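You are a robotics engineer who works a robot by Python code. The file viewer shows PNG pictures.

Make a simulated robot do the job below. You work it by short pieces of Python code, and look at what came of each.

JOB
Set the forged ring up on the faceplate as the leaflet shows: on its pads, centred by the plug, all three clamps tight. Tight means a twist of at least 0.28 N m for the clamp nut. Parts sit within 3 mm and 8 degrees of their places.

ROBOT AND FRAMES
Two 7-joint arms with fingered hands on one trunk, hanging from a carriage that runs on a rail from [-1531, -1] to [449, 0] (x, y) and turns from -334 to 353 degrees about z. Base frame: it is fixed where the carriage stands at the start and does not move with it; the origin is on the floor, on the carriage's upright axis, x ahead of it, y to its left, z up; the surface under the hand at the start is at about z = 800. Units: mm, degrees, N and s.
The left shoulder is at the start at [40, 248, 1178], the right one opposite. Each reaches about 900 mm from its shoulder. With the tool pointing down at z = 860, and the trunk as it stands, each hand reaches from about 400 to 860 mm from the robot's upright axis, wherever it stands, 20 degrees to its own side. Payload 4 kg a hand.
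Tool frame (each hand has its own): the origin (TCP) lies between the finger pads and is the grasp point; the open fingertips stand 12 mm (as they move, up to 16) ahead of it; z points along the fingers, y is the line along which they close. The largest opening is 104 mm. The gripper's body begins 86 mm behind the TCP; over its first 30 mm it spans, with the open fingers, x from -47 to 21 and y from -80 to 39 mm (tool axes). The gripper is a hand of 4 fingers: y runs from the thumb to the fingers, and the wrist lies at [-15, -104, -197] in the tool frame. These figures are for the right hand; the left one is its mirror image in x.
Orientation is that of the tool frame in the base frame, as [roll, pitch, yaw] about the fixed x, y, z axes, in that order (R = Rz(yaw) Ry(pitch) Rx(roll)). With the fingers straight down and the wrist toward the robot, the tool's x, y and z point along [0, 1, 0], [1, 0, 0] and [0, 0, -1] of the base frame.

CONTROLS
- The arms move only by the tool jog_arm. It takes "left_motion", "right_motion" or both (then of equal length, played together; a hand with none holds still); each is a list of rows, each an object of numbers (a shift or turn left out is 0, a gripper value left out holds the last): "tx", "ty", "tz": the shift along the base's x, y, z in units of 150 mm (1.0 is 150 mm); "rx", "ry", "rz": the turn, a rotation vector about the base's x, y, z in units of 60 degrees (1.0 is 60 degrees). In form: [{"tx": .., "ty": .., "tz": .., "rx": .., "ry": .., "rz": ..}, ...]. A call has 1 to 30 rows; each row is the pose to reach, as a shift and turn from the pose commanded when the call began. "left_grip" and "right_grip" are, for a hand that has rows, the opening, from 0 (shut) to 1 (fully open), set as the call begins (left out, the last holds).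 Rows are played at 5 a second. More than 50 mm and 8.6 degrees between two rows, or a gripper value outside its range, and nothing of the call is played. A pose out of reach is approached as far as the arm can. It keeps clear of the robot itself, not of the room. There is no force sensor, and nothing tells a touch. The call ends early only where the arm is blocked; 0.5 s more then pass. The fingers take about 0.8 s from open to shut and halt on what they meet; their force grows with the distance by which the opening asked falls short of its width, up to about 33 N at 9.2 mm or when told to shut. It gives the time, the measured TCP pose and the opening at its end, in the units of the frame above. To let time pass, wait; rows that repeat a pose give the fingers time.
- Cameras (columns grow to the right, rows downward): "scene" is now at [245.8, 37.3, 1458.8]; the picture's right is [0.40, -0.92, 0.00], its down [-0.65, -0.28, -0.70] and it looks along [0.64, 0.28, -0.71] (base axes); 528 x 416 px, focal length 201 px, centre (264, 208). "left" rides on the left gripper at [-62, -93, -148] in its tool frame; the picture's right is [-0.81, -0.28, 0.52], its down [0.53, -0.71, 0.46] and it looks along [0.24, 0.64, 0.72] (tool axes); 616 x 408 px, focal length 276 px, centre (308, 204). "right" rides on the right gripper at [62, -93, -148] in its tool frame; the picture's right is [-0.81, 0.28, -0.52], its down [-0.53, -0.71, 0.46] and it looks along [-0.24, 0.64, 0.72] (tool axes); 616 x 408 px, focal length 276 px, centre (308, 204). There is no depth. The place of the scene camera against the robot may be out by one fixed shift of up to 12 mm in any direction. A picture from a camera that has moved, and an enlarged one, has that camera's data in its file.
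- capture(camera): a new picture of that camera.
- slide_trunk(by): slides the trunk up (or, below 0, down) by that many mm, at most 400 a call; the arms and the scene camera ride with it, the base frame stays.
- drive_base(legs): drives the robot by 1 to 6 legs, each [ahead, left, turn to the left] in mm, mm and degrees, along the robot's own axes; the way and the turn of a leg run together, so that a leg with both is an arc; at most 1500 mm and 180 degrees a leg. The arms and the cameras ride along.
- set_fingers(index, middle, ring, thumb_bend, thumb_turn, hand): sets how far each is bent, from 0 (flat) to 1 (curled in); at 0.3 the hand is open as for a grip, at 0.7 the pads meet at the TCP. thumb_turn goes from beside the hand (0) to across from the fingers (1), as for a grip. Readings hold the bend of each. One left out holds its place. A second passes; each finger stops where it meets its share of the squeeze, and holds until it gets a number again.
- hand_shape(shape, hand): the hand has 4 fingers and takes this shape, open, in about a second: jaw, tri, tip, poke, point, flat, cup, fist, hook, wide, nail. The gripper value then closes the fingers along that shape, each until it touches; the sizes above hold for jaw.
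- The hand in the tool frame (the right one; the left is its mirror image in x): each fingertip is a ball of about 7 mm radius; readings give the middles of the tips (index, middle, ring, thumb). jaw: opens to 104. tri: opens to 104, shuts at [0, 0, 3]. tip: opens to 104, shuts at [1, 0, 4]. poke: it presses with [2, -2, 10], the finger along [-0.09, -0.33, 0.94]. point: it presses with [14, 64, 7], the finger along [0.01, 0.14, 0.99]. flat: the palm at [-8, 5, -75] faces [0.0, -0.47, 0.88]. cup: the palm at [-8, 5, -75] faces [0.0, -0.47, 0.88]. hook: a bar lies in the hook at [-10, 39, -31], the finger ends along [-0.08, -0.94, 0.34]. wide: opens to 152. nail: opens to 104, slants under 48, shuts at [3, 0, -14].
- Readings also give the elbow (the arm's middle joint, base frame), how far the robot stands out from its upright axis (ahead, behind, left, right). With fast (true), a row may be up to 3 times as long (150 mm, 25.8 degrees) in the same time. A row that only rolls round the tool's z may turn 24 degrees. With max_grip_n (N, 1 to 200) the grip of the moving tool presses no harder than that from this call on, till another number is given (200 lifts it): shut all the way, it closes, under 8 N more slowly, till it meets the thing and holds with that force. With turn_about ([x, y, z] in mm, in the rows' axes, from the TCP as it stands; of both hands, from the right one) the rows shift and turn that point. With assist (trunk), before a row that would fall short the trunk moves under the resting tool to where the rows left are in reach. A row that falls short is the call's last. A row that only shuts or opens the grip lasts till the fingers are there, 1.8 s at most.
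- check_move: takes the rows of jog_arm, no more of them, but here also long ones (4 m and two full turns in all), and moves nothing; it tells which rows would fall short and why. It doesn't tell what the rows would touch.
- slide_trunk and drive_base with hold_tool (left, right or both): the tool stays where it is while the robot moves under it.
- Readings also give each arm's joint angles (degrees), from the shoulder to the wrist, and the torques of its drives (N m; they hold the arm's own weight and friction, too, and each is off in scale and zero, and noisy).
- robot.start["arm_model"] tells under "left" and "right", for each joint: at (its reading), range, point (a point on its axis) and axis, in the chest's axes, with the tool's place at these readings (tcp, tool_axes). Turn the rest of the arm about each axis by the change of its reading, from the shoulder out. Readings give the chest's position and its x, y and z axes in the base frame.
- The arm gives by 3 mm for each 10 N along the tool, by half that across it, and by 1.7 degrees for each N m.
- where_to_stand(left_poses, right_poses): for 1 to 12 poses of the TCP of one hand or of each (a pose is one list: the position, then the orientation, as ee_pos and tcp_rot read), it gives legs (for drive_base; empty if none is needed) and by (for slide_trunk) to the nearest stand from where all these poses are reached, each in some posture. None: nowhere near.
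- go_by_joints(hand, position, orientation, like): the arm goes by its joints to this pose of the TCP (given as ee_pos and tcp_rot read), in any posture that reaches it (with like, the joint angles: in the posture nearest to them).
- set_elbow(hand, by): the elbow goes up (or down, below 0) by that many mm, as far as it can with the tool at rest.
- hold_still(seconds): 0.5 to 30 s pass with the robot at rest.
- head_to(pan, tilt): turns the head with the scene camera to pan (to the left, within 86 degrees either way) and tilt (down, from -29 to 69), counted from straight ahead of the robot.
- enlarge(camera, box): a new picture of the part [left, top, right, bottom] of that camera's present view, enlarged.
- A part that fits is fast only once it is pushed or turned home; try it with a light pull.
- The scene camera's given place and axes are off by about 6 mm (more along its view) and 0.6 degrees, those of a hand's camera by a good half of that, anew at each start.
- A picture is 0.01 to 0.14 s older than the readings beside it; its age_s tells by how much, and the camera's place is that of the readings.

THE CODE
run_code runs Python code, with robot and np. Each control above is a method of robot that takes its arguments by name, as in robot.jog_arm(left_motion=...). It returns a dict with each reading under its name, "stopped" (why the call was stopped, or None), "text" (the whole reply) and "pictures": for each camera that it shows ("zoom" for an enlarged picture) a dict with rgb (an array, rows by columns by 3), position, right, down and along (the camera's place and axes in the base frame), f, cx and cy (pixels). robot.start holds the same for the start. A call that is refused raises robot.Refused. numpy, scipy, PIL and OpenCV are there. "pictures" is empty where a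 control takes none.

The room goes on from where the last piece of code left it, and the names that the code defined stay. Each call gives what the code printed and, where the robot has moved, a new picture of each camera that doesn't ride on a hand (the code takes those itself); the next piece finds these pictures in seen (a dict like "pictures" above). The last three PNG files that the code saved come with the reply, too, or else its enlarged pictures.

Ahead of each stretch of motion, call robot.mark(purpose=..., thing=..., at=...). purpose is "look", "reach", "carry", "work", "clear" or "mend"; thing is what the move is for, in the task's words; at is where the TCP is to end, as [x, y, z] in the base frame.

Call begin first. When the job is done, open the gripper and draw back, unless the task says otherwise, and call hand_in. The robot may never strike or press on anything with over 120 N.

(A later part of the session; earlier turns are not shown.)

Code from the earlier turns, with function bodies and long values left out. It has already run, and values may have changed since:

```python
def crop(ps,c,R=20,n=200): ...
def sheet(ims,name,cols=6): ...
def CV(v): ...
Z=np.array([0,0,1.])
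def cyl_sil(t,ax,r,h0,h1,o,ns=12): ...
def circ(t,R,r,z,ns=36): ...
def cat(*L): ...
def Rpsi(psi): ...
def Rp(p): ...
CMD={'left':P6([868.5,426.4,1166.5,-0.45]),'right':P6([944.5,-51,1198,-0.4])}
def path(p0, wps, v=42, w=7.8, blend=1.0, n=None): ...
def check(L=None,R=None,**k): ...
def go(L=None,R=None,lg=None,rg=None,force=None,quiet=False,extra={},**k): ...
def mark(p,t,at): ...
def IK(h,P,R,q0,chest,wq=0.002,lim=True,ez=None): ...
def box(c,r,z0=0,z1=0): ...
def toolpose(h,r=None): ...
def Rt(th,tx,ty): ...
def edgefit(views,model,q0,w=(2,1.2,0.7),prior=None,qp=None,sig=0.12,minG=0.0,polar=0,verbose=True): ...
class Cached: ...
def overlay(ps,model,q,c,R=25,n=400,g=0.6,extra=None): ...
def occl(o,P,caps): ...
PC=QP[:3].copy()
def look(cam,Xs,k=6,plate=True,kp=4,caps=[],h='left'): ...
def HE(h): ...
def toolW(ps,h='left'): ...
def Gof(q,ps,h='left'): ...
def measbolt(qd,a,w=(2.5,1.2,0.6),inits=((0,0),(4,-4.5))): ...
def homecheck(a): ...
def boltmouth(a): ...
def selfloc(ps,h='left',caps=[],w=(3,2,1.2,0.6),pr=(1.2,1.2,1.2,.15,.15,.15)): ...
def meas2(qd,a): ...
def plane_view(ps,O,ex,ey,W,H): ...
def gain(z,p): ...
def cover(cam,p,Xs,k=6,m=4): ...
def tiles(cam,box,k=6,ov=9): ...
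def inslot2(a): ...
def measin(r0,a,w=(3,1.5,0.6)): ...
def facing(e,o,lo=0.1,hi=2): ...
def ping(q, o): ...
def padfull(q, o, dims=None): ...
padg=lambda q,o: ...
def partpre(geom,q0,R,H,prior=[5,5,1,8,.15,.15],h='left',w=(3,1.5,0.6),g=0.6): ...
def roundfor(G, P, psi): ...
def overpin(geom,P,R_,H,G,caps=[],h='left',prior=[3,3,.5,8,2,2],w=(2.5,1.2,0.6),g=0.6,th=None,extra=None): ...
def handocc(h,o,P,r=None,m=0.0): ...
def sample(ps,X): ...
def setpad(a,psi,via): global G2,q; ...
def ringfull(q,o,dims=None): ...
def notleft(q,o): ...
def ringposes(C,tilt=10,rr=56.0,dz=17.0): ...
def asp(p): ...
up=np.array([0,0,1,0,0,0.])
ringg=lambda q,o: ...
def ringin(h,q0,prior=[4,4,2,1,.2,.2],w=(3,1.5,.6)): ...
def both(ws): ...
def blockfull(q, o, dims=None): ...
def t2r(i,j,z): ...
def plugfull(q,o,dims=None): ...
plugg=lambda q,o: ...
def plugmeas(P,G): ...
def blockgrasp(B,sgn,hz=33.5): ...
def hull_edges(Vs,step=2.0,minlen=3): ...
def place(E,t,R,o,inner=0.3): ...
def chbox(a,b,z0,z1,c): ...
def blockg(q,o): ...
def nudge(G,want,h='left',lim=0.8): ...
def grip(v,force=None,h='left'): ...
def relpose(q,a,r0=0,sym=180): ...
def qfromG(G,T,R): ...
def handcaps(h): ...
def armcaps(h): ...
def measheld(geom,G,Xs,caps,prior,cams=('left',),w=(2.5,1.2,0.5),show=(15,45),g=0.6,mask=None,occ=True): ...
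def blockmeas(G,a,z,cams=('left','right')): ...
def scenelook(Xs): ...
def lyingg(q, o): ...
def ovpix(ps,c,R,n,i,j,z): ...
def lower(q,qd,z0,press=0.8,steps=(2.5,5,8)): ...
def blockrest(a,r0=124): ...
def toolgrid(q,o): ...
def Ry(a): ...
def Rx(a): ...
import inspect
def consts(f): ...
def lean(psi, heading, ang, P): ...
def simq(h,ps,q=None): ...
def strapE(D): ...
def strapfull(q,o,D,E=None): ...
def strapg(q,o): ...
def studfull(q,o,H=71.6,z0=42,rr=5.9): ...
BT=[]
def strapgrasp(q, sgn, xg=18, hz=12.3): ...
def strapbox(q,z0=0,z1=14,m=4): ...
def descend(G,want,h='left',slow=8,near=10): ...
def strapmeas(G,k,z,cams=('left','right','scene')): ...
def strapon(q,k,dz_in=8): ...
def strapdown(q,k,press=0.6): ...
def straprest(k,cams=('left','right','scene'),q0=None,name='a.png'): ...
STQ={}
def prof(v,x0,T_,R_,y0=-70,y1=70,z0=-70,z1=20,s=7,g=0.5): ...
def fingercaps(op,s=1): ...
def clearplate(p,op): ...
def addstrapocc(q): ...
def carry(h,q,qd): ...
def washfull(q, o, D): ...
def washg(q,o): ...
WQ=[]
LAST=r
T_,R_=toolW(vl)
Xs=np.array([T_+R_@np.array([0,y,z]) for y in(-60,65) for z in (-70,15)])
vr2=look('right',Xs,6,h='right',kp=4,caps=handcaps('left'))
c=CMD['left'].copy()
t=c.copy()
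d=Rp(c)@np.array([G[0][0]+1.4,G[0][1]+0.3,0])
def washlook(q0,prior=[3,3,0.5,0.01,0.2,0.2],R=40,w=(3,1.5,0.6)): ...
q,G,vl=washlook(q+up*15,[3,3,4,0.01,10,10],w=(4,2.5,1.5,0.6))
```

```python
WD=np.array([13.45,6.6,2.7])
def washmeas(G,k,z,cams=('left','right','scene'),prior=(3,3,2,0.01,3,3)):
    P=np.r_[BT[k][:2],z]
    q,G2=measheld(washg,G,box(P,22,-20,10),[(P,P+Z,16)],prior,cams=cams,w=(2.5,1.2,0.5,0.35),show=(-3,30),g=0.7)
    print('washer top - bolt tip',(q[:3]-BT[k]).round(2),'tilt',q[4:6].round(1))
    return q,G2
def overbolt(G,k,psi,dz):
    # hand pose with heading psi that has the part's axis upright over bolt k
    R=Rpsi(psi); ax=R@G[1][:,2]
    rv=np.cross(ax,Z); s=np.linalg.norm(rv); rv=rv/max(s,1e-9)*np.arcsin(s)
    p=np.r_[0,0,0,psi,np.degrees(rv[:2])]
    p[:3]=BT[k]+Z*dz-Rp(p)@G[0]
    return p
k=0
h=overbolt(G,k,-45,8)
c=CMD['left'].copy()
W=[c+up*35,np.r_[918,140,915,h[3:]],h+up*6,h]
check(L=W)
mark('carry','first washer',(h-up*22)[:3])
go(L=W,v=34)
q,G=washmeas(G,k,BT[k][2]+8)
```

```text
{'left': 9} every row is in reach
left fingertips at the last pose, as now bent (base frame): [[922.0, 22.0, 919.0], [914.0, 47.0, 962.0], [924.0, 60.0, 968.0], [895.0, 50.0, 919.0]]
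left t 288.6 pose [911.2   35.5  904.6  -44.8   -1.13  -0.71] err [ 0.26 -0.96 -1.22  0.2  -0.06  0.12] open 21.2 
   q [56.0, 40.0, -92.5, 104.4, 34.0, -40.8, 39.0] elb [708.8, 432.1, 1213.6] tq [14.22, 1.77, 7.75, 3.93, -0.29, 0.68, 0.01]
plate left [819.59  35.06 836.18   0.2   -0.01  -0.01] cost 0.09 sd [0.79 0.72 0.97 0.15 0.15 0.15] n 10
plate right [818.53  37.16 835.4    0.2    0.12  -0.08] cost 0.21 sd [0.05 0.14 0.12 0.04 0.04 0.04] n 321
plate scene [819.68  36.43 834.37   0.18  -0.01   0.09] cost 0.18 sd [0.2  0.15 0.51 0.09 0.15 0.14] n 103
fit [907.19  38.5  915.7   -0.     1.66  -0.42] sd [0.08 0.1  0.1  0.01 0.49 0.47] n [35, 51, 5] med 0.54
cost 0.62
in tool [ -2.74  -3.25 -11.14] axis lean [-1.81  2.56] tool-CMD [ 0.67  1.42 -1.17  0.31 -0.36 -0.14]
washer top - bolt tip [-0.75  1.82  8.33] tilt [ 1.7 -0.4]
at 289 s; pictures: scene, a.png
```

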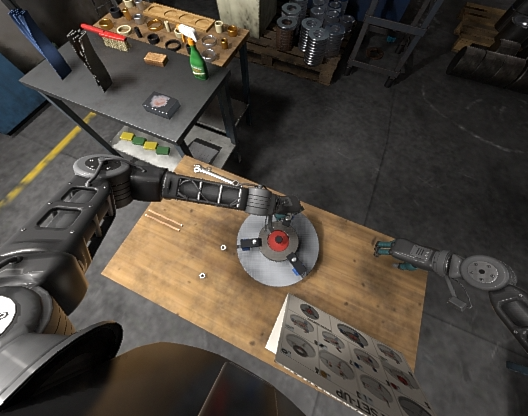

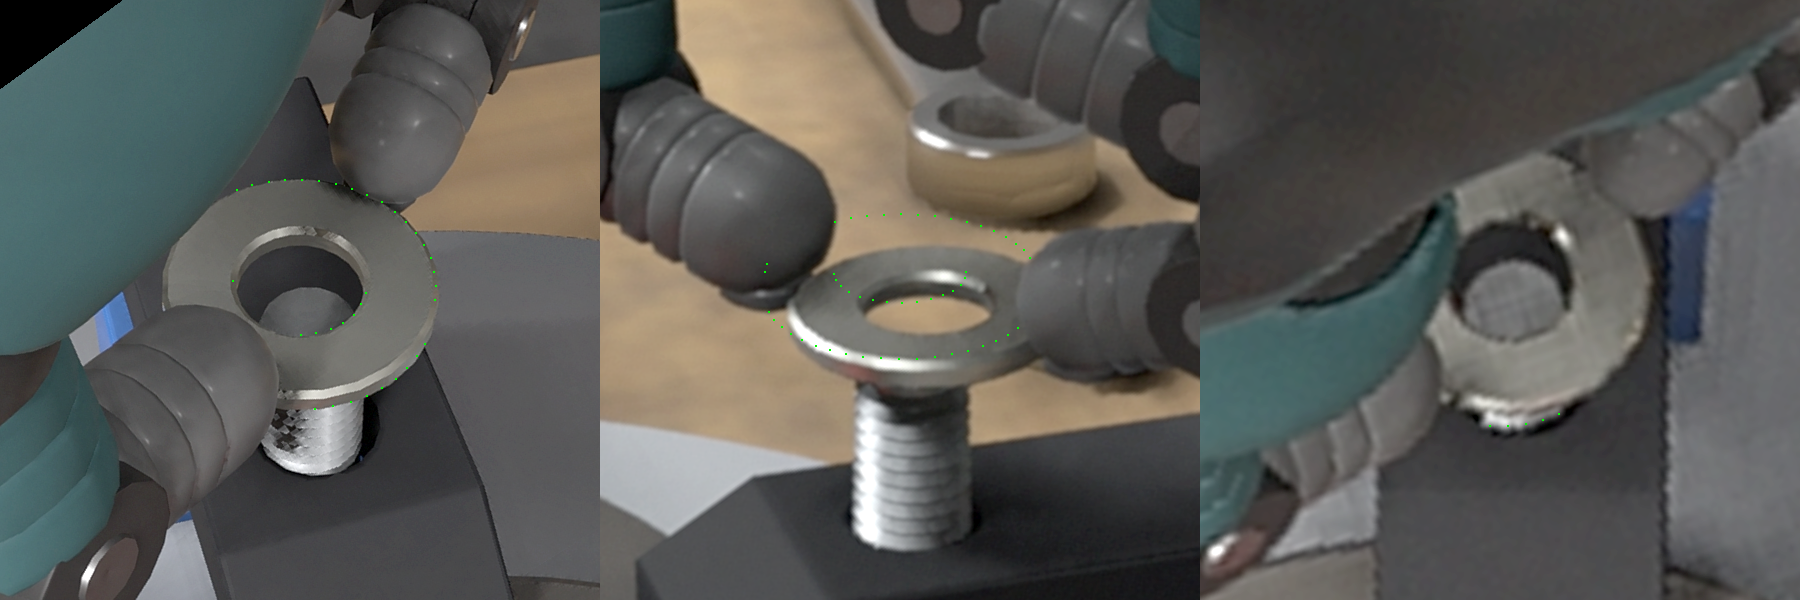

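```python
def fingerocc(o,P,T,R,tips,extra=1.0):
    # occlusion by fingertips and distal links
    caps=[]
    for i in (0,1,3):
        t=np.array(tips[i],float)
        if t[2]<-30: continue
        s=1 if i<3 else -1
        back=t+(np.array([0,s*20,-5]) if t[2]<-8 else np.array([0,s*10,-15]))
        caps.append((T+R@t,T+R@back,8.0+extra)); caps.append((T+R@back,T+R@(back+[0,s*6,-45]),10+extra))
    return occl(o,P,caps)
def bolttip(top,o,zlo=16):
    s=cyl_sil(top,Z*1.,5.95,-zlo,-4,o,14); c=circ(top,np.eye(3),5.05,0,24)
    return cat((s[0],s[1],s[2],np.ones(len(s[0]),bool)),(c[0],c[1],c[2],np.ones(24,bool)))
def discocc(o,P,c,n,ro,ri):
    # rays from o to P that pass through the annulus
    d=P-o; s=((c-o)@n)/(d@n); X=o+d*s[:,None]; r=np.linalg.norm(X-c,axis=1)
    return (s<0.9999)&(r<ro)&(r>ri)
print(occl(np.array([0,0,100.]),np.array([[0,0,0.],[50,0,0]]),[(np.array([0,0,50.]),np.array([0,0,51.]),5)]))
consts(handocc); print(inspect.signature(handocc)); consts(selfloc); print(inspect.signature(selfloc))
```

```text
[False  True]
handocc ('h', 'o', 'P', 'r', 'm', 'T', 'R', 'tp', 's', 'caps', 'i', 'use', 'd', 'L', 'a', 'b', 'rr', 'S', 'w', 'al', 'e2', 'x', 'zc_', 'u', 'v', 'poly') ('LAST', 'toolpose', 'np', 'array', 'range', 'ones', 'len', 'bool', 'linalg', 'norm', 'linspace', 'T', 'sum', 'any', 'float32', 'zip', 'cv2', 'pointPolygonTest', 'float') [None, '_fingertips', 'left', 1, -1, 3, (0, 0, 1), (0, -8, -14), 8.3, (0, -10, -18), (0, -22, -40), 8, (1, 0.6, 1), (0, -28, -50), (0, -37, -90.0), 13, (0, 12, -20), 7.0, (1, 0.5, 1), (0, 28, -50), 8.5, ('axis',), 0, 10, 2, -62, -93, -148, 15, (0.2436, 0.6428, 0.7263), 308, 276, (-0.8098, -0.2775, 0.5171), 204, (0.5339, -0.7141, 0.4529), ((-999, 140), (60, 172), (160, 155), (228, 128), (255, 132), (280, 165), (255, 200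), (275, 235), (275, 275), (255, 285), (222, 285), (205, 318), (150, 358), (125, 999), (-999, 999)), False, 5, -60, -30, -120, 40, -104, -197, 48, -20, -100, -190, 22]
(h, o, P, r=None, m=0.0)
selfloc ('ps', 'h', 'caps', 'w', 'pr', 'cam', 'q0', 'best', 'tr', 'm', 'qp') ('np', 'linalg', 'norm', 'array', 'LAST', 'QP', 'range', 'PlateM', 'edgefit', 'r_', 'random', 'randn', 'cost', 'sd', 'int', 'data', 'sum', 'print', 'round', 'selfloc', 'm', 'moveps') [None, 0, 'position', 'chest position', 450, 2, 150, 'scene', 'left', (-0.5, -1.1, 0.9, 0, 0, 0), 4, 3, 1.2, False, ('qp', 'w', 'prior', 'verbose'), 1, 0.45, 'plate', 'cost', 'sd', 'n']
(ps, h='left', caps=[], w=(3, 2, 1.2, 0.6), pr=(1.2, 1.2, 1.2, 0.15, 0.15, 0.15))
at 289 s; pictures: none, as the robot has not moved
```

```python
def jointfit(vs,kinds,k,geom,q0,occpart,prior,w=(3,1.5,0.8,0.4),starts=1,spread=1.5,zlo=16,strap=True,show=True,R=28,g=0.7,name='a.png'):
    T,Rr=toolW(vs[kinds.index('left')]) if 'left' in kinds else toolpose('left',LAST)
    tips=LAST['left_fingertips']
    O=[v[0]['position'] if isinstance(v,list) else v['position'] for v in vs]
    n=len(vs)
    def model(x,o):
        i=int(np.argmin([np.linalg.norm(np.array(p)-o) for p in O])); d=x[8+3*i:11+3*i]
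        top=np.r_[x[6:8],BT[k][2]]
        A=geom(x[:6],o); B=bolttip(top,o,zlo)
        L=[A,(B[0],B[1],B[2],B[3]&occpart(x[:6],o,B[0]))]
        if strap:
            S=strapg(STQ[k],o); ok=S[3]&occpart(x[:6],o,S[0])&occl(o,S[0],[(top-Z*18,top-Z*4,7)])
            L.append((S[0],S[1],S[2],ok))
        P,Tn,N,use=cat(*L)
        key=(i,)+tuple(np.round(x[:8]/0.7).astype(int))
        if key not in cache:
            cache[key]=fingerocc(o,P,T,Rr,tips)&(handocc('left',o,P) if kinds[i]!='right' else True)
        return P+d,Tn,N,use&cache[key]
    cache={}
    po={'left':1.5,'right':0.25,'scene':0.5}
    pr=np.r_[prior,0.7,0.7,np.repeat([po[c] for c in kinds],3)]
    x0=np.r_[q0,BT[k][:2],np.zeros(3*n)]
    best=None
    for s in range(starts):
        xs=x0.copy()
        if s: xs[:3]+=np.random.randn(3)*spread
        x=edgefit(vs,model,xs,w=w,prior=pr,qp=x0,verbose=False)
        if best is None or edgefit.cost<best[0]: best=(edgefit.cost,x,edgefit.sd.copy())
    x=best[1]
    print('cost %.2f part'%best[0],x[:6].round(2),'bolt',x[6:8].round(2),'offs',x[8:].round(1),'part-bolt',(x[:3]-np.r_[x[6:8],BT[k][2]]).round(2))
    if show: sheet([overlay(v,model,x,x[:3]-Z*4,R,600,g) for v in vs],name)
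    return x
def washocc(q,o,P):
    n=Rt(0,q[4],q[5])[:,2]
    return ~(discocc(o,P,q[:3],n,14.2,5.9)|discocc(o,P,q[:3]-n*2.7,n,14.2,5.9))
vs=measheld.vs
x=jointfit(vs,['left','right','scene'],0,washg,np.r_[BT[0]+Z*7,0,0,0],washocc,[3,3,3,0.01,4,4],starts=5)
```

```text
cost 0.51 part [909.57  37.39 912.55   0.     0.38  -1.9 ] bolt [907.94  37.16] offs [-0.1  0.2  0.1  0.1  0.2 -0.1  0.4  0.   0.1] part-bolt [1.63 0.24 5.18]
at 289 s; pictures: a.png
```

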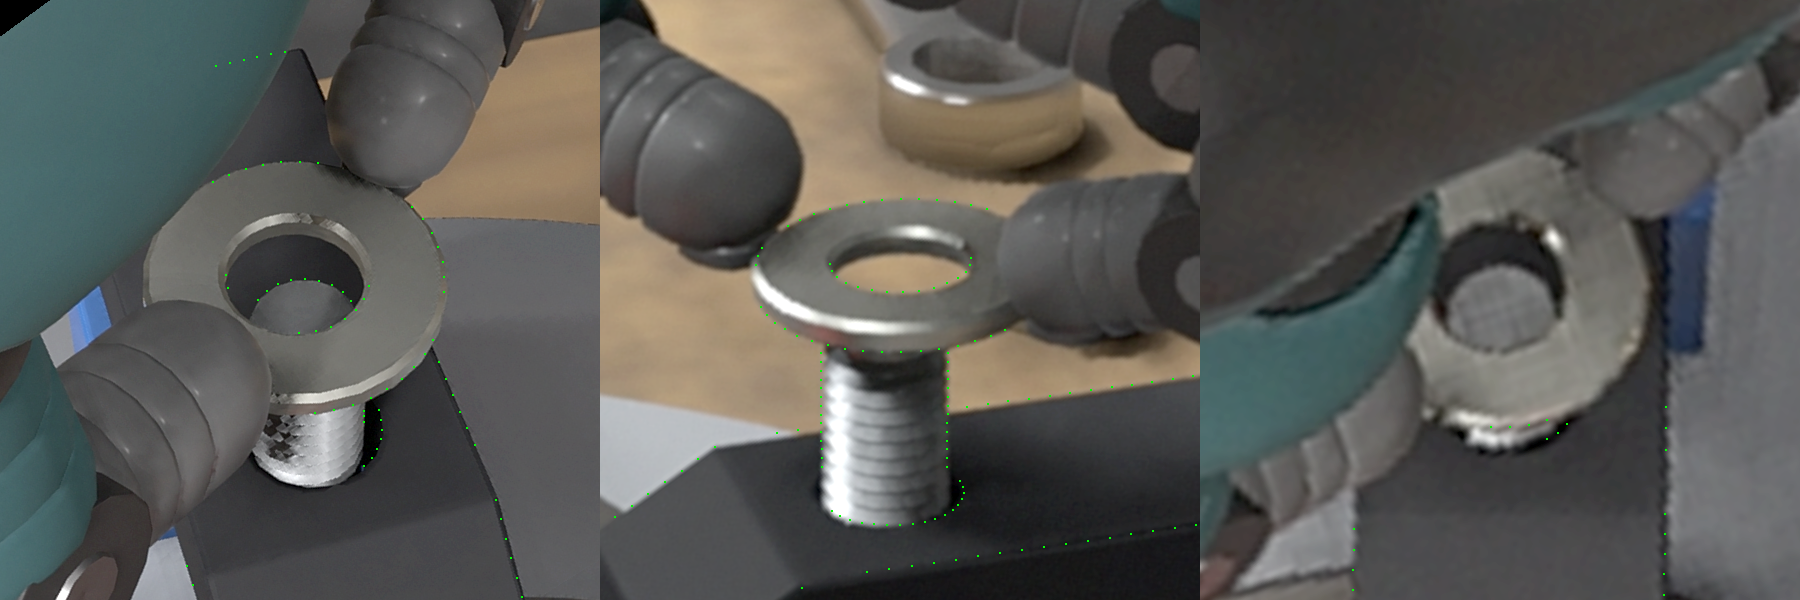

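```python
def views3(k,z,cams=('left','right','scene'),r=22):
    P=np.r_[BT[k][:2],z]; Xs=np.vstack([box(P,r,-8,10),box(BT[k],16,-20,0)]); caps=[(P,P+Z,16)]
    vs=[]
    import io,contextlib
    with contextlib.redirect_stdout(io.StringIO()):
      for cam in cams:
        if cam=='left': vs.append(look('left',Xs,5,kp=3,caps=caps))
        elif cam=='right': vs.append(look('right',Xs,6,h='right',kp=4,caps=caps+handcaps('left')))
        else: vs.append(scenelook(Xs))
    return vs
def shift(d,dz,f=0.9):
    c=CMD['left'].copy(); t=c.copy(); t[:2]+=f*np.array(d); t[2]+=dz
    return t
t=shift(x[6:8]-x[:2],-2.5)
go(L=np.array([t+up*1.5,t]))
cams=('left','right','scene')
vs=views3(k,x[2]-2.5,cams)
x=jointfit(vs,list(cams),k,washg,np.r_[x[6:8],x[2]-2.5,0,x[4:6]],washocc,[2,2,2,0.01,3,3],starts=4,spread=1)
```

```text
left t 289.3 pose [909.3   37.4  902.1  -44.8   -1.13  -0.71] err [-0.18  1.15 -1.22  0.2  -0.06  0.12] open 21.2 
   q [55.7, 39.9, -92.5, 104.4, 33.5, -40.7, 39.2] elb [704.6, 428.3, 1212.8] tq [13.82, 0.95, 7.47, 3.18, -0.13, 0.68, 0.05]
cost 0.54 part [907.98  37.19 910.71  -0.     0.2   -2.33] bolt [907.95  37.14] offs [ 0.9  0.6 -1.   0.1  0.2 -0.1  0.3  0.   0.1] part-bolt [0.03 0.05 3.35]
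at 289 s; pictures: scene, a.png
```

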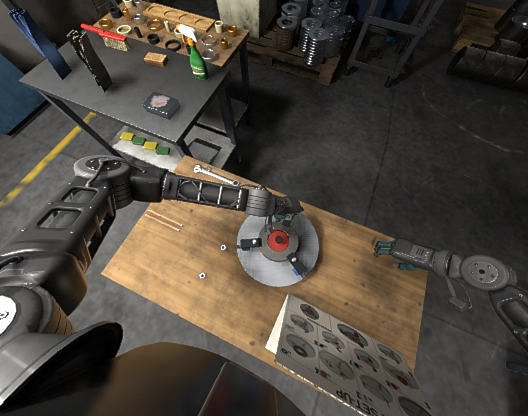

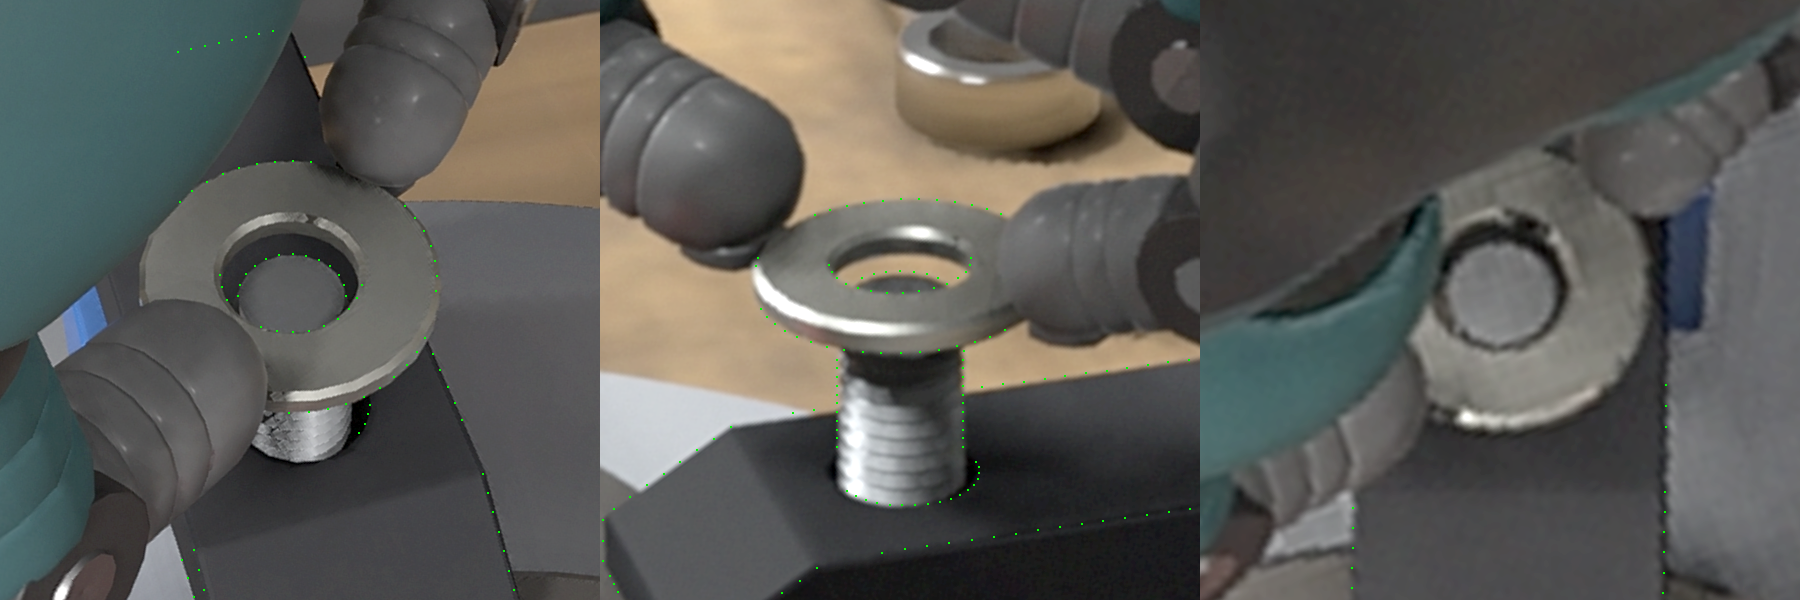

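```python
def washdown(x,k,gap=1.2):
    c=CMD['left'].copy(); d=x[2]-2.7-(PC[2]+54)-gap
    go(L=np.array([c-up*z for z in (1.5,3.5,6,d*0.55,d*0.8,d)]))
    return d
d=washdown(x,k)
vs=views3(k,x[2]-d,cams)
x=jointfit(vs,list(cams),k,washg,np.r_[x[6:8],x[2]-d,0,x[4:6]],washocc,[2,2,2,0.01,3,3],starts=3,spread=1)
```

```text
left t 291.4 pose [909.1   37.2  886.3  -44.8   -1.13  -0.71] err [-0.38  0.95  0.57  0.2  -0.06  0.12] open 21.2 
   q [54.1, 39.0, -92.6, 102.1, 32.2, -39.2, 39.2] elb [705.3, 425.5, 1203.0] tq [14.78, 1.88, 7.53, 3.92, -0.17, 0.48, 0.01]
cost 0.56 part [909.11  36.7  894.67   0.     0.1    0.79] bolt [908.01  37.14] offs [-0.2  0.4 -1.3  0.1  0.2 -0.1  0.3 -0.   0.1] part-bolt [  1.1   -0.44 -12.69]
at 291 s; pictures: scene, a.png
```

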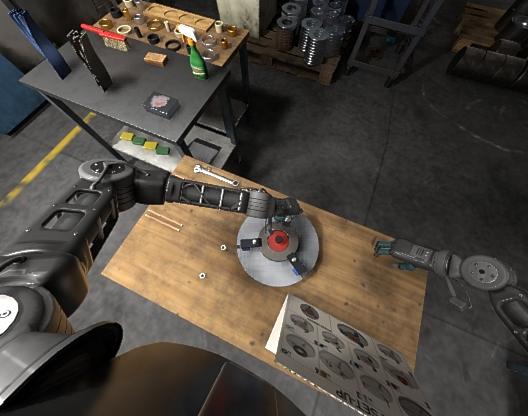

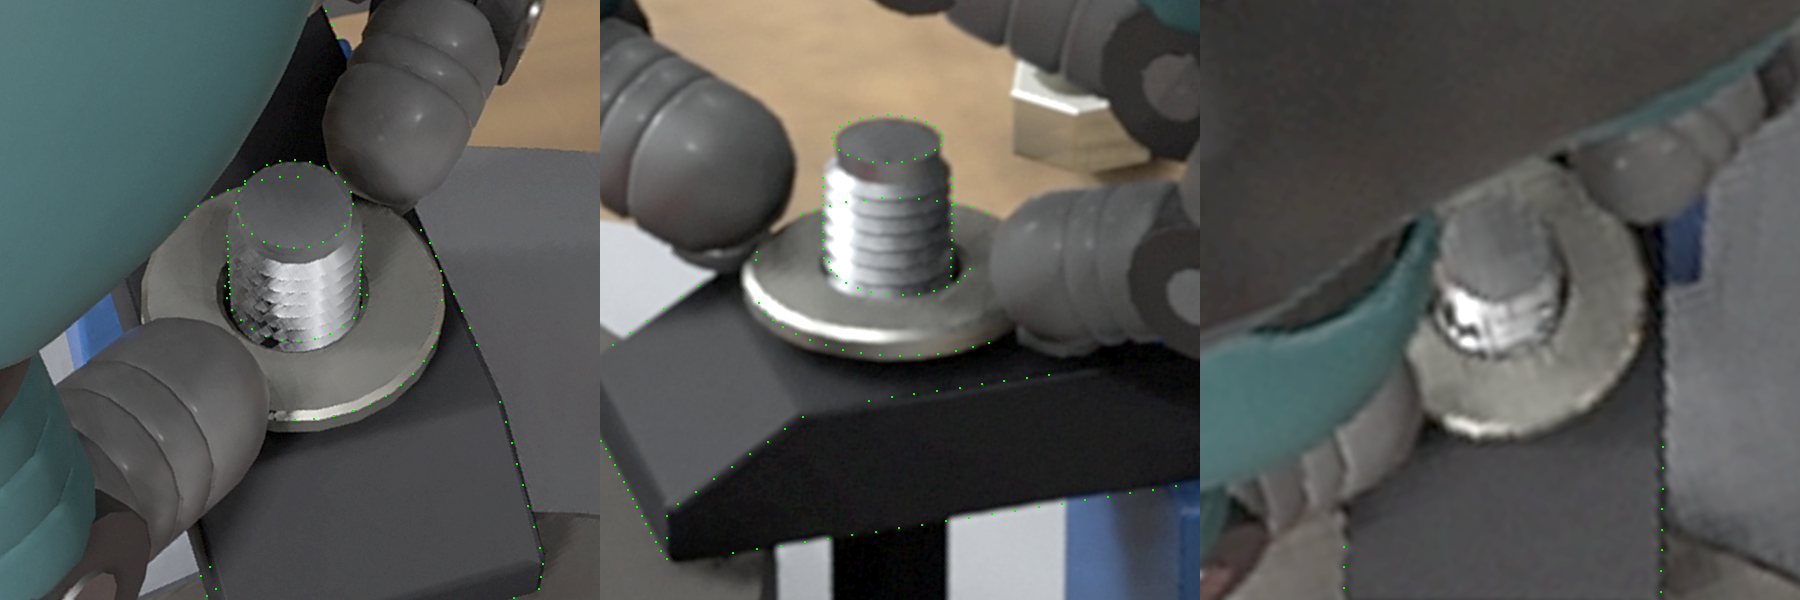

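```python
mark('clear','first washer',(CMD['left']+up*40)[:3])
grip(38/104,200)
vs=views3(k,PC[2]+57,cams)
x=jointfit(vs,list(cams),k,washg,np.r_[x[6:8],PC[2]+56.7,0,0,0],washocc,[2,2,2,0.01,3,3],starts=2,spread=1)
BT[0][:2]=x[6:8]; WS={0:x[:6]}
sv=scenelook(box(np.array([1000,490,806.]),70,-6,8))
sheet([crop(v,np.array([1000,490,807.]),65,650) for v in (CV('l1'),sv)],'b.png')
```

```text
left t 292.7 pose [909.    37.2  886.3  -44.8   -1.13  -0.71] err [-0.48  0.95  0.57  0.2  -0.06  0.12] open 39.7 
   q [54.1, 39.0, -92.6, 102.1, 32.2, -39.2, 39.2] elb [705.3, 425.5, 1203.0] tq [14.28, 1.21, 7.46, 3.67, -0.13, 0.54, 0.07]
[[-2.4, 27.1, -14.3], [8.4, -3.6, -48.3], [24.9, -7.6, -56.2], [-1.0, -27.1, -14.9]]
cost 0.64 part [908.85  37.41 892.6    0.     0.07   3.15] bolt [907.89  37.1 ] offs [-0.3  0.5 -1.   0.2  0.1 -0.1  0.3 -0.   0.1] part-bolt [  0.96   0.31 -14.76]
plate scene [819.63  36.43 834.56   0.2   -0.     0.07] cost 0.14 sd [0.19 0.16 0.53 0.09 0.15 0.14] n 99
at 293 s; pictures: scene, a.png, b.png
```

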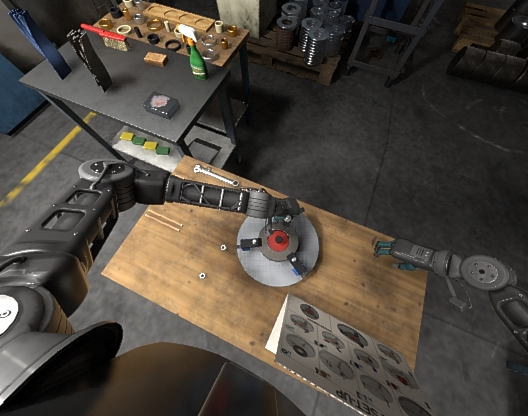

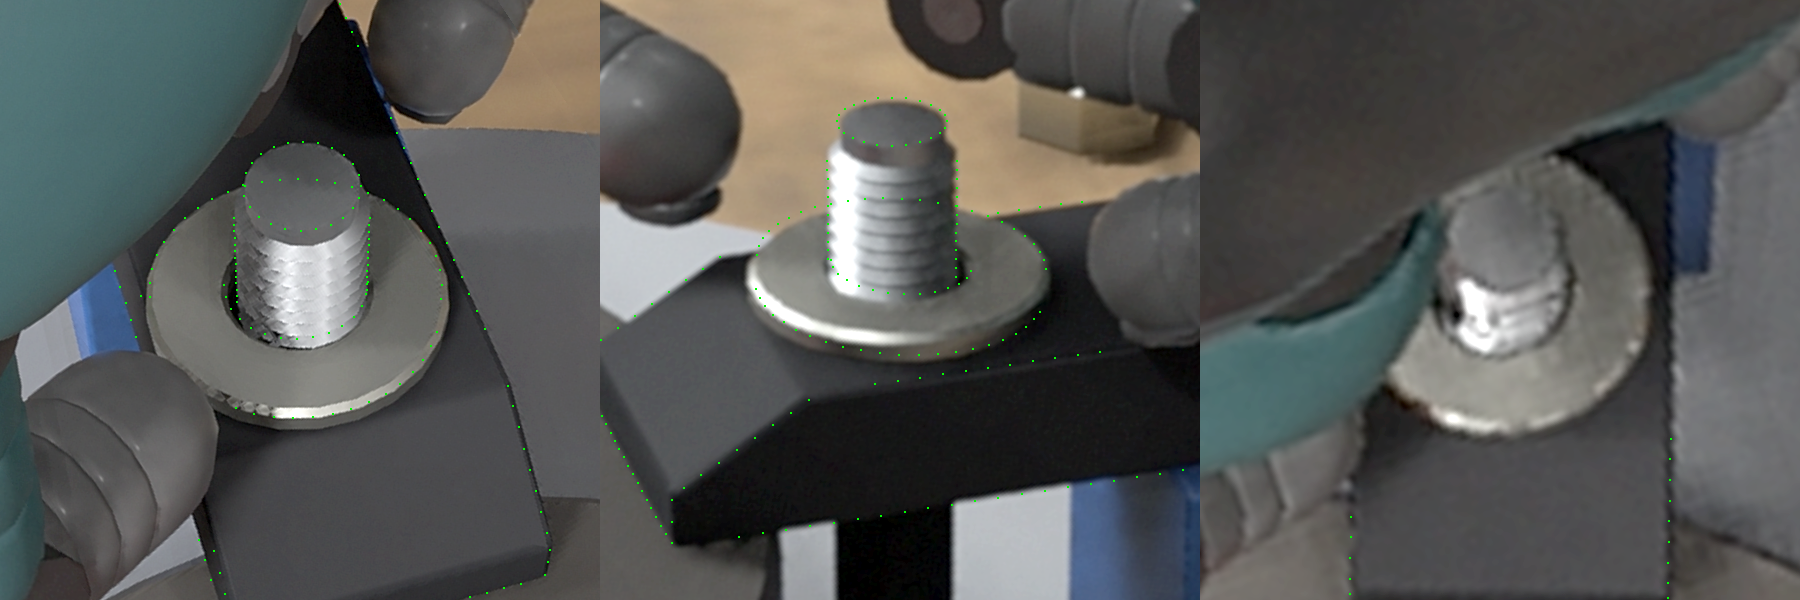

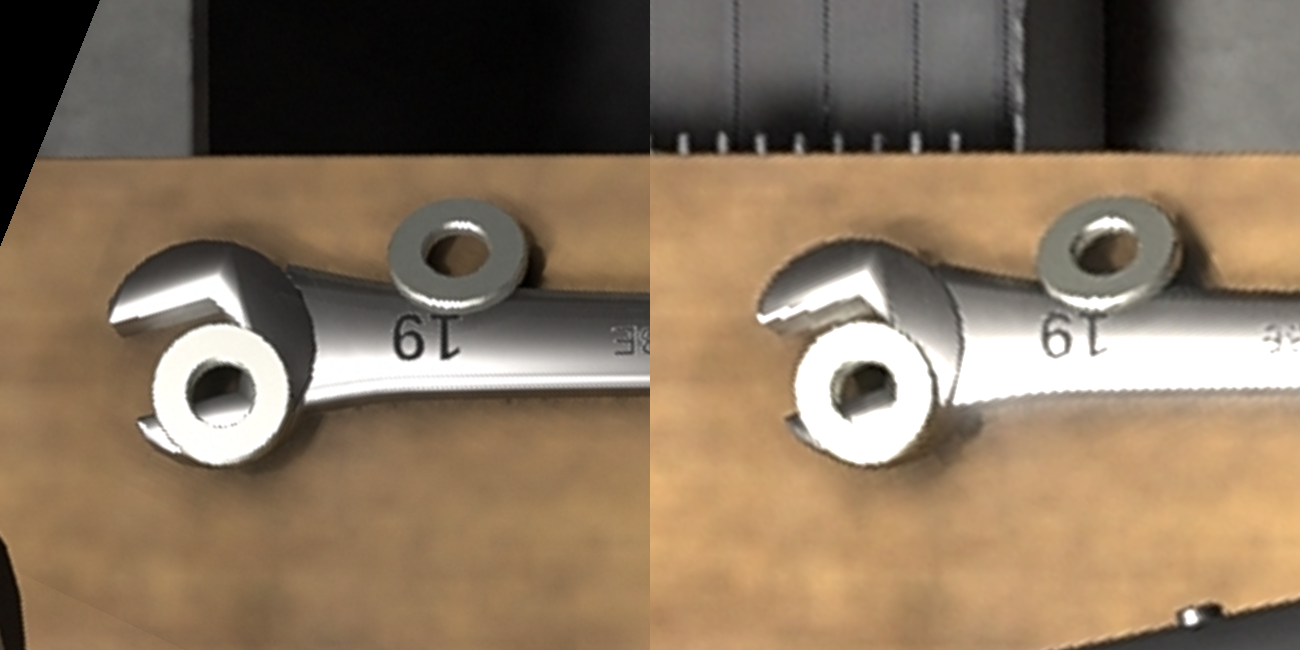

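```python
chest=np.array(LAST['chest position']); print(chest)
def washgrasp(q,psi,f=1.0,want=(-2,-1,-9.0)):
    p=np.r_[0,0,0,psi,q[4]*f,q[5]*f]; p[:3]=q[:3]-Rp(p)@np.array(want); return p
qn=np.array([30,58,-70,106,15,-83,119.])
for psi in (55,62,70):
    p=washgrasp(WQ[1],psi); print('B',psi,IK('left',p[:3],Rp(p),qn,chest))
for psi in (75,85,90):
  for f in (0,0.5,0.75,1):
    p=washgrasp(WQ[2],psi,f); s=IK('left',p[:3],Rp(p),qn,chest); print('C',psi,f,s[0].round(0),round(s[1],2),s[2].round(0))
```

```text
[ 441.8   -0.4 1363.2]
B 55 (array([ 36.16,  53.79, -67.6 ,  68.18,  27.58, -50.03,  95.36]), np.float64(0.00015451319989753096), array([ 617.82,  492.91, 1196.87]))
B 62 (array([ 36.23,  51.84, -65.94,  66.84,  27.63, -55.23,  99.37]), np.float64(0.00013810690395966277), array([ 623.38,  485.65, 1191.09]))
B 70 (array([ 37.81,  49.75, -66.39,  64.65,  28.92, -60.41, 104.44]), np.float64(0.0003242193079460436), array([ 633.19,  477.31, 1188.15]))
C 75 0 [ 42.  39. -68.  56.  24. -69. 109.] 0.0 [ 673.  429. 1171.]
C 75 0.5 [ 46.  32. -65.  43.  28. -73.  95.] 0.0 [ 700.  394. 1170.]
C 75 0.75 [ 49.  26. -63.  33.  29. -74.  87.] 0.0 [ 719.  366. 1174.]
C 75 1 [ 55.  16. -65.  10.  32. -69.  78.] 2.1 [ 751.  308. 1189.]
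C 85 0 [ 50.  36. -81.  50.  35. -71. 118.] 0.0 [ 699.  416. 1188.]
C 85 0.5 [ 53.  27. -79.  33.  40. -74. 103.] 0.0 [ 726.  368. 1184.]
C 85 0.75 [ 54.  15. -63.  10.  28. -71.  90.] 1.55 [ 750.  305. 1187.]
C 85 1 [ 56.  15. -73.  10.  38. -73.  88.] 11.97 [ 751.  305. 1189.]
C 90 0 [ 49.  34. -78.  47.  35. -74. 120.] 0.01 [ 703.  404. 1182.]
C 90 0.5 [ 53.  22. -76.  25.  38. -75. 104.] 0.01 [ 735.  344. 1183.]
C 90 0.75 [ 55.  15. -66.  10.  31. -73.  95.] 6.75 [ 751.  303. 1188.]
C 90 1 [ 55.  15. -71.  10.  36. -75.  92.] 17.16 [ 752.  303. 1189.]
at 293 s; pictures: none, as the robot has not moved
```

```python
gB=washgrasp(WQ[1],62)
c=CMD['left'].copy()
W=[c+up*32,np.r_[935,220,915,0,0,0],gB+up*55+np.r_[-4,-25,0,-6,0,0],gB+up*22]
check(L=W)
ps=path(CMD['left'],W)
print(np.c_[ps,simq('left',ps)].round(0)[::2])
mark('reach','second washer',gB[:3])
go(L=W,lg=37/104)
vl=look('left',box(WQ[1][:3],40,-10,30),5,plate=False)
sv=scenelook(box(WQ[1][:3],30,-10,30))
T_,R_=toolW(vl); m=Cached(washg)
q=edgefit([vl],m,WQ[1],w=(3,1.5,0.6),prior=[3,3,0.6,0.01,0.5,0.5]); G=Gof(q,vl)
tw=np.array([T_+R_@np.array(t) for t in LAST['left_fingertips']])
sheet([overlay(v,m,q,q[:3]+Z*8,40,700,0.7,extra=tw) for v in (vl,sv)],'a.png'); print(LAST['left_fingertips'])
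```

```text
{'left': 17} every row is in reach
left fingertips at the last pose, as now bent (base frame): [[999.0, 536.0, 835.0], [974.0, 516.0, 871.0], [958.0, 522.0, 878.0], [972.0, 489.0, 839.0]]
[[ 910.   37.  896.  -45.   -1.   -1.   55.   39.  -93.  103.   33.  -40.   39.    0.  704.  428. 1207.]
 [ 915.   74.  917.  -36.   -1.   -1.   54.   44.  -89.  109.   30.  -46.   47.    0.  687.  453. 1215.]
 [ 923.  137.  916.  -20.   -0.   -0.   50.   51.  -86.  111.   24.  -51.   59.    0.  660.  480. 1219.]
 [ 932.  200.  915.   -5.   -0.   -0.   48.   56.  -83.  112.   21.  -56.   71.    0.  639.  499. 1226.]
 [ 943.  269.  904.   10.   -1.   -0.   45.   60.  -80.  109.   20.  -58.   81.    0.  620.  513. 1233.]
 [ 956.  342.  888.   26.   -2.   -0.   43.   62.  -78.  103.   21.  -58.   90.    0.  609.  520. 1237.]
 [ 968.  414.  872.   41.   -3.   -1.   42.   62.  -75.   94.   25.  -59.   97.    0.  606.  522. 1237.]
 [ 980.  484.  849.   56.   -4.   -1.   42.   60.  -73.   81.   30.  -58.  101.    0.  615.  513. 1228.]
 [ 984.  512.  823.   62.   -4.   -1.   41.   56.  -73.   71.   31.  -56.  102.    0.  626.  499. 1213.]]
left t 296.6 pose [984.8  511.2  823.2   61.91  -4.28  -1.23] err [ 0.41 -0.5   0.15 -0.09 -0.1  -0.19] open 37.1 
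   q [40.8, 56.7, -72.4, 72.4, 31.3, -56.6, 102.1] elb [626.0, 501.9, 1212.2] tq [12.93, 8.42, 6.17, 1.5, -0.52, 0.02, 0.06]
plate scene [819.89  36.15 833.39   0.17   0.01   0.07] cost 0.16 sd [0.19 0.14 0.45 0.1  0.14 0.13] n 142
fit [985.8  510.09 809.31  -0.    -4.9   -1.06] sd [0.08 0.29 0.51 0.01 0.43 0.46] n [51] med 1.05
in tool [ 0.22 -1.89 13.89] axis lean [0.14 0.76] tool-CMD [ 2.18  0.97  0.02  0.06  0.02 -0.25]
[[-1.9, 25.8, -13.7], [8.6, -3.9, -46.1], [25.6, -7.3, -55.2], [-0.9, -25.8, -15.3]]
at 297 s; pictures: scene, a.png
```

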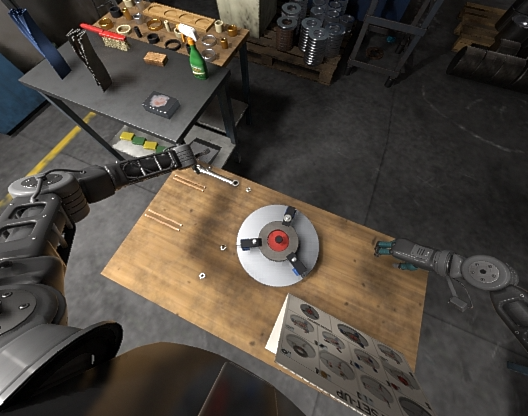

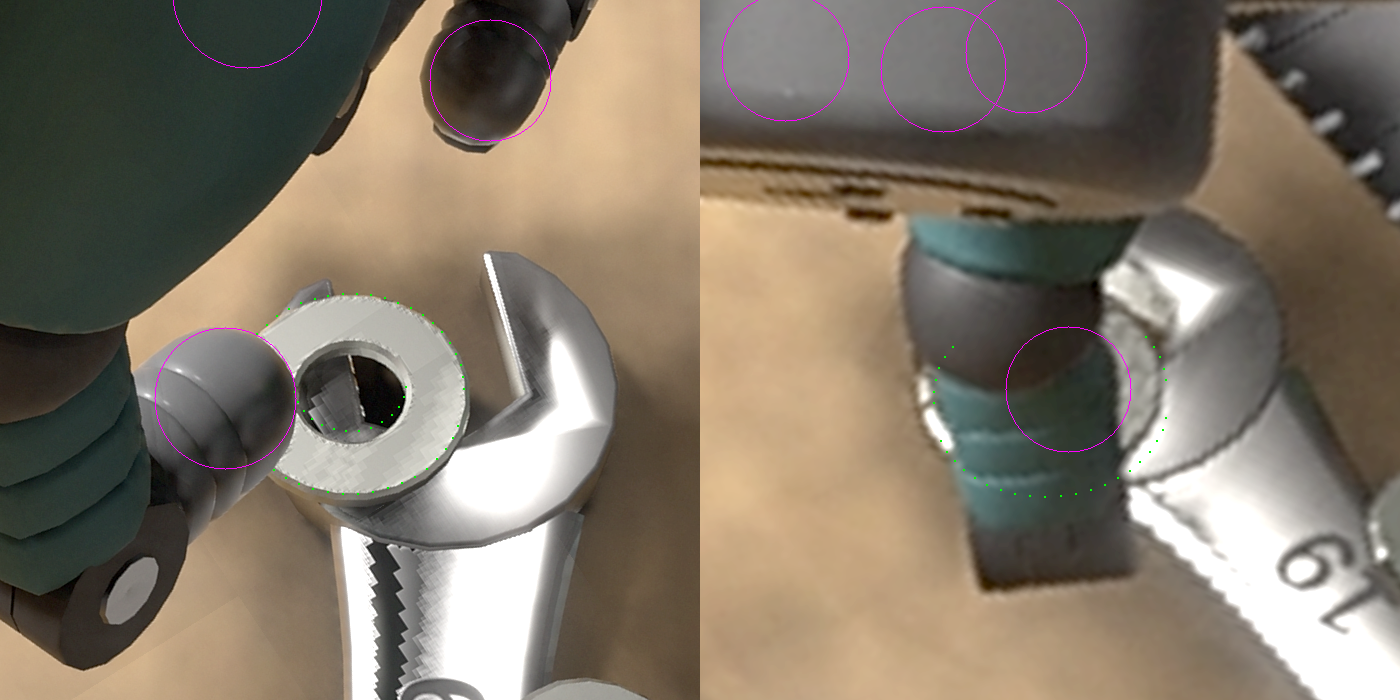

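```python
WD=np.array([13.45,6.65,2.9])
def multifit(vs,m,q0,prior,n=8,spread=1.5,w=(3,1.5,0.8,0.4)):
    best=None
    for s in range(n):
        xs=np.array(q0,float).copy()
        if s: xs[:3]+=np.random.randn(3)*spread
        x=edgefit(vs,m,xs,w=w,prior=prior,qp=np.array(q0,float),verbose=False)
        if best is None or edgefit.cost<best[0]: best=(edgefit.cost,x,edgefit.sd.copy())
    print('cost %.2f'%best[0],best[1].round(2),best[2].round(2))
    return best[1]
def washm(T,R,tips):
    c={}
    def m(q,o):
        P,Tn,N,use=washg(q,o); key=tuple(np.round(o))+tuple(np.round(q[:3]))
        if key not in c:
            c[key]=fingerocc(o,P,T,R,tips)
            if np.linalg.norm(o-T)<220: c[key]&=handocc('left',o,P)
        return P,Tn,N,use&c[key]
    return m
vr2=look('right',box(WQ[1][:3],45,-10,50),6,h='right',kp=4,caps=handcaps('left'))
m=washm(T_,R_,LAST['left_fingertips'])
q=multifit([vl],m,WQ[1],[3,3,2,0.01,1,1]); G=Gof(q,vl)
sheet([overlay(vl,m,q,q[:3]+Z*8,40,700,0.7,extra=tw),overlay(vr2,m,WQ[1],q[:3]+Z*8,40,700,0.7,extra=tw)],'a.png')
```

```text
plate right [818.6   37.01 835.56   0.21   0.13  -0.1 ] cost 0.26 sd [0.05 0.14 0.12 0.04 0.04 0.04] n 327
cost 0.99 [985.87 511.34 807.21   0.    -5.21  -0.94] [0.08 0.6  1.1  0.01 0.74 0.77]
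in tool [ 0.85 -0.65 15.89] axis lean [0.18 1.09] tool-CMD [ 2.18  0.97  0.02  0.06  0.02 -0.25]
at 297 s; pictures: a.png
```

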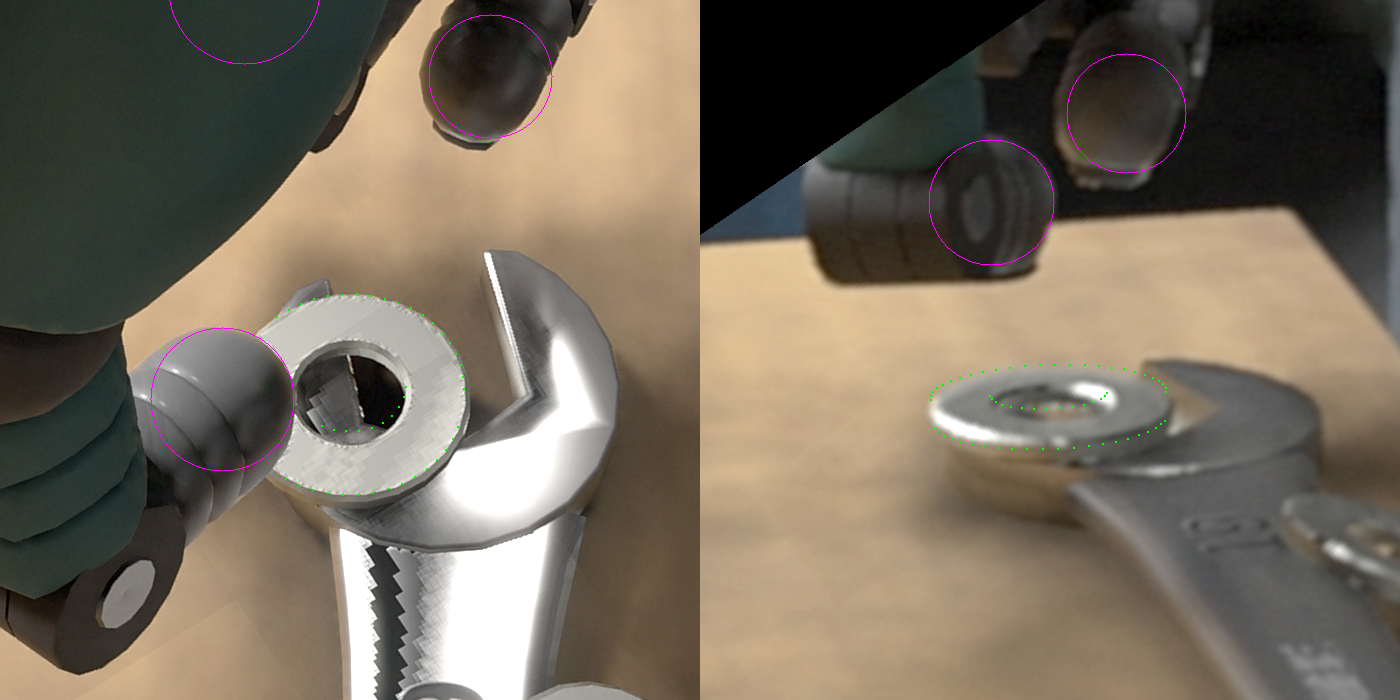

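```python
q=multifit([vl],m,np.r_[WQ[1][:2],809.7,0,0,0],[3,3,1.5,0.01,3,3]); G=Gof(q,vl)
q2=multifit([CV('l1'),CV('s2'),vr2],washg,np.r_[WQ[1][:2],809.7,0,0,0],[3,3,1.5,0.01,3,3],spread=0.7,w=(1.5,0.8,0.4))
sheet([overlay(vl,m,q,q[:3]+Z*8,40,700,0.7,extra=tw),overlay(vr2,washg,q2,q[:3]+Z*8,40,700,0.7,extra=tw)],'a.png')
```

```text
cost 0.71 [985.92 508.78 809.67   0.     0.91  -1.39] [0.08 0.58 1.09 0.01 1.07 1.36]
in tool [-0.52 -3.02 13.63] axis lean [-2.29 -4.52] tool-CMD [ 2.18  0.97  0.02  0.06  0.02 -0.25]
cost 0.10 [986.   510.79 808.99  -0.    -2.46   0.64] [0.13 0.15 0.15 0.01 0.69 0.79]
at 297 s; pictures: a.png
```

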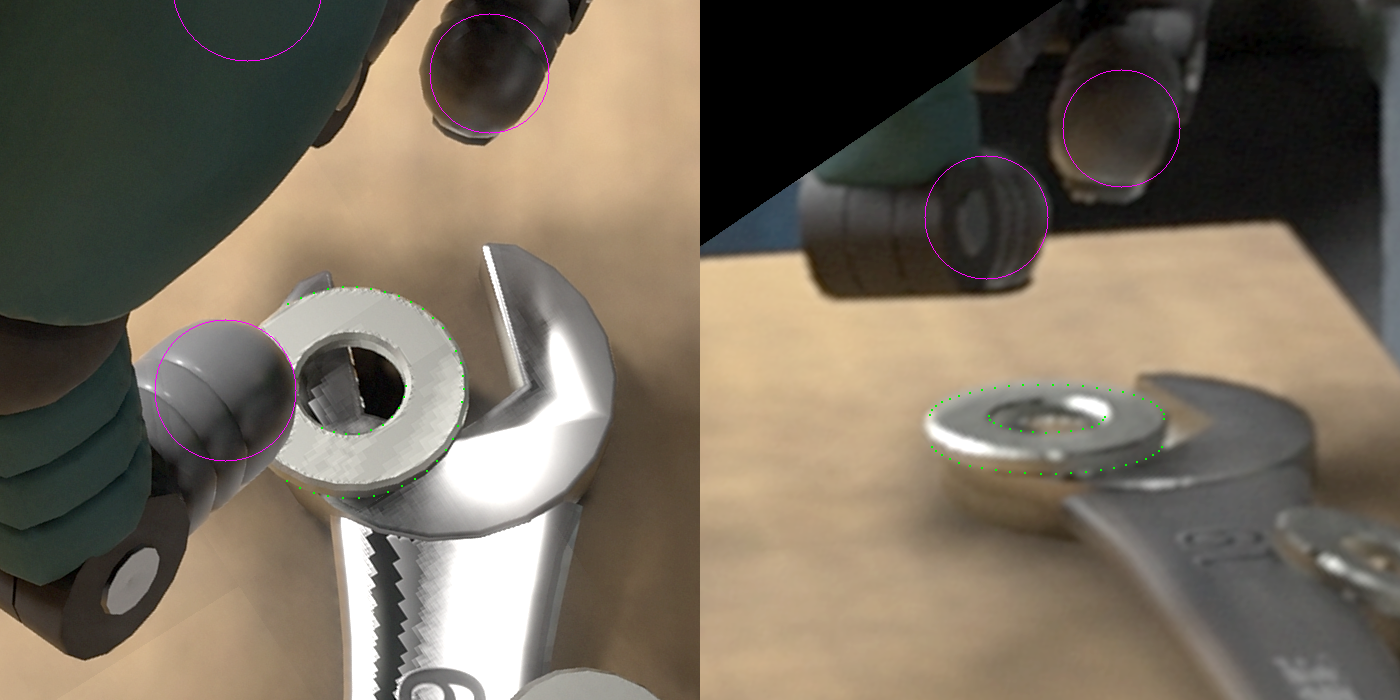

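```python
qB=np.r_[q[:2],809.4,0,-1,0]
t=washgrasp(qB,62,1.0,(-1.8,-1.5,-9.0)); t[:2]-=(T_-CMD['left'][:3])[:2]*0.8
print(t-CMD['left'])
go(L=np.array([t+up*13,t+up*6,t+up*2.5,t+up*0.8,t]))
print(LAST['left_fingertips'])
def washnow(q0,prior=[3,3,1,0.01,2,2],right=True,R=35):
    vl=look('left',box(q0[:3],40,-10,30),5,plate=False)
    T_,R_=toolW(vl); tips=LAST['left_fingertips']; m=washm(T_,R_,tips)
    q=multifit([vl],m,q0,prior,n=5); G=Gof(q,vl)
    tw=np.array([T_+R_@np.array(t) for t in tips])
    ims=[overlay(vl,m,q,q[:3]+Z*4,R,700,0.7,extra=tw)]
    if right:
        vr=look('right',box(q0[:3],45,-10,40),6,h='right',kp=4,caps=handcaps('left'))
        ims.append(overlay(vr,m,q,q[:3]+Z*4,R,700,0.7,extra=tw))
    sheet(ims,'a.png'); return q,G,vl
q,G,vl=washnow(qB)
```

```text
[ -1.1   -1.69 -22.69   0.     3.18   1.04]
left t 298.0 pose [983.8  510.2  801.6   61.9   -0.99  -0.15] err [ 0.51  0.19  1.24 -0.1   0.01 -0.15] open 37.2 
   q [40.2, 52.6, -73.4, 68.0, 27.1, -57.5, 103.5] elb [638.3, 487.5, 1197.3] tq [13.85, 8.57, 5.96, 1.65, -0.53, -0.13, 0.06]
[[-1.9, 25.8, -13.7], [8.6, -3.9, -46.1], [25.6, -7.3, -55.2], [-0.9, -25.8, -15.3]]
cost 1.21 [984.63 508.81 810.74   0.    -0.45  -0.35] [0.08 0.49 0.67 0.01 0.71 0.92]
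in tool [-2.03 -1.94 -9.93] axis lean [-0.11 -0.3 ] tool-CMD [ 0.52  1.33  0.41  0.13  0.24 -0.31]
plate right [818.6   36.98 835.58   0.21   0.12  -0.11] cost 0.27 sd [0.05 0.14 0.12 0.04 0.04 0.04] n 326
at 298 s; pictures: scene, a.png
```

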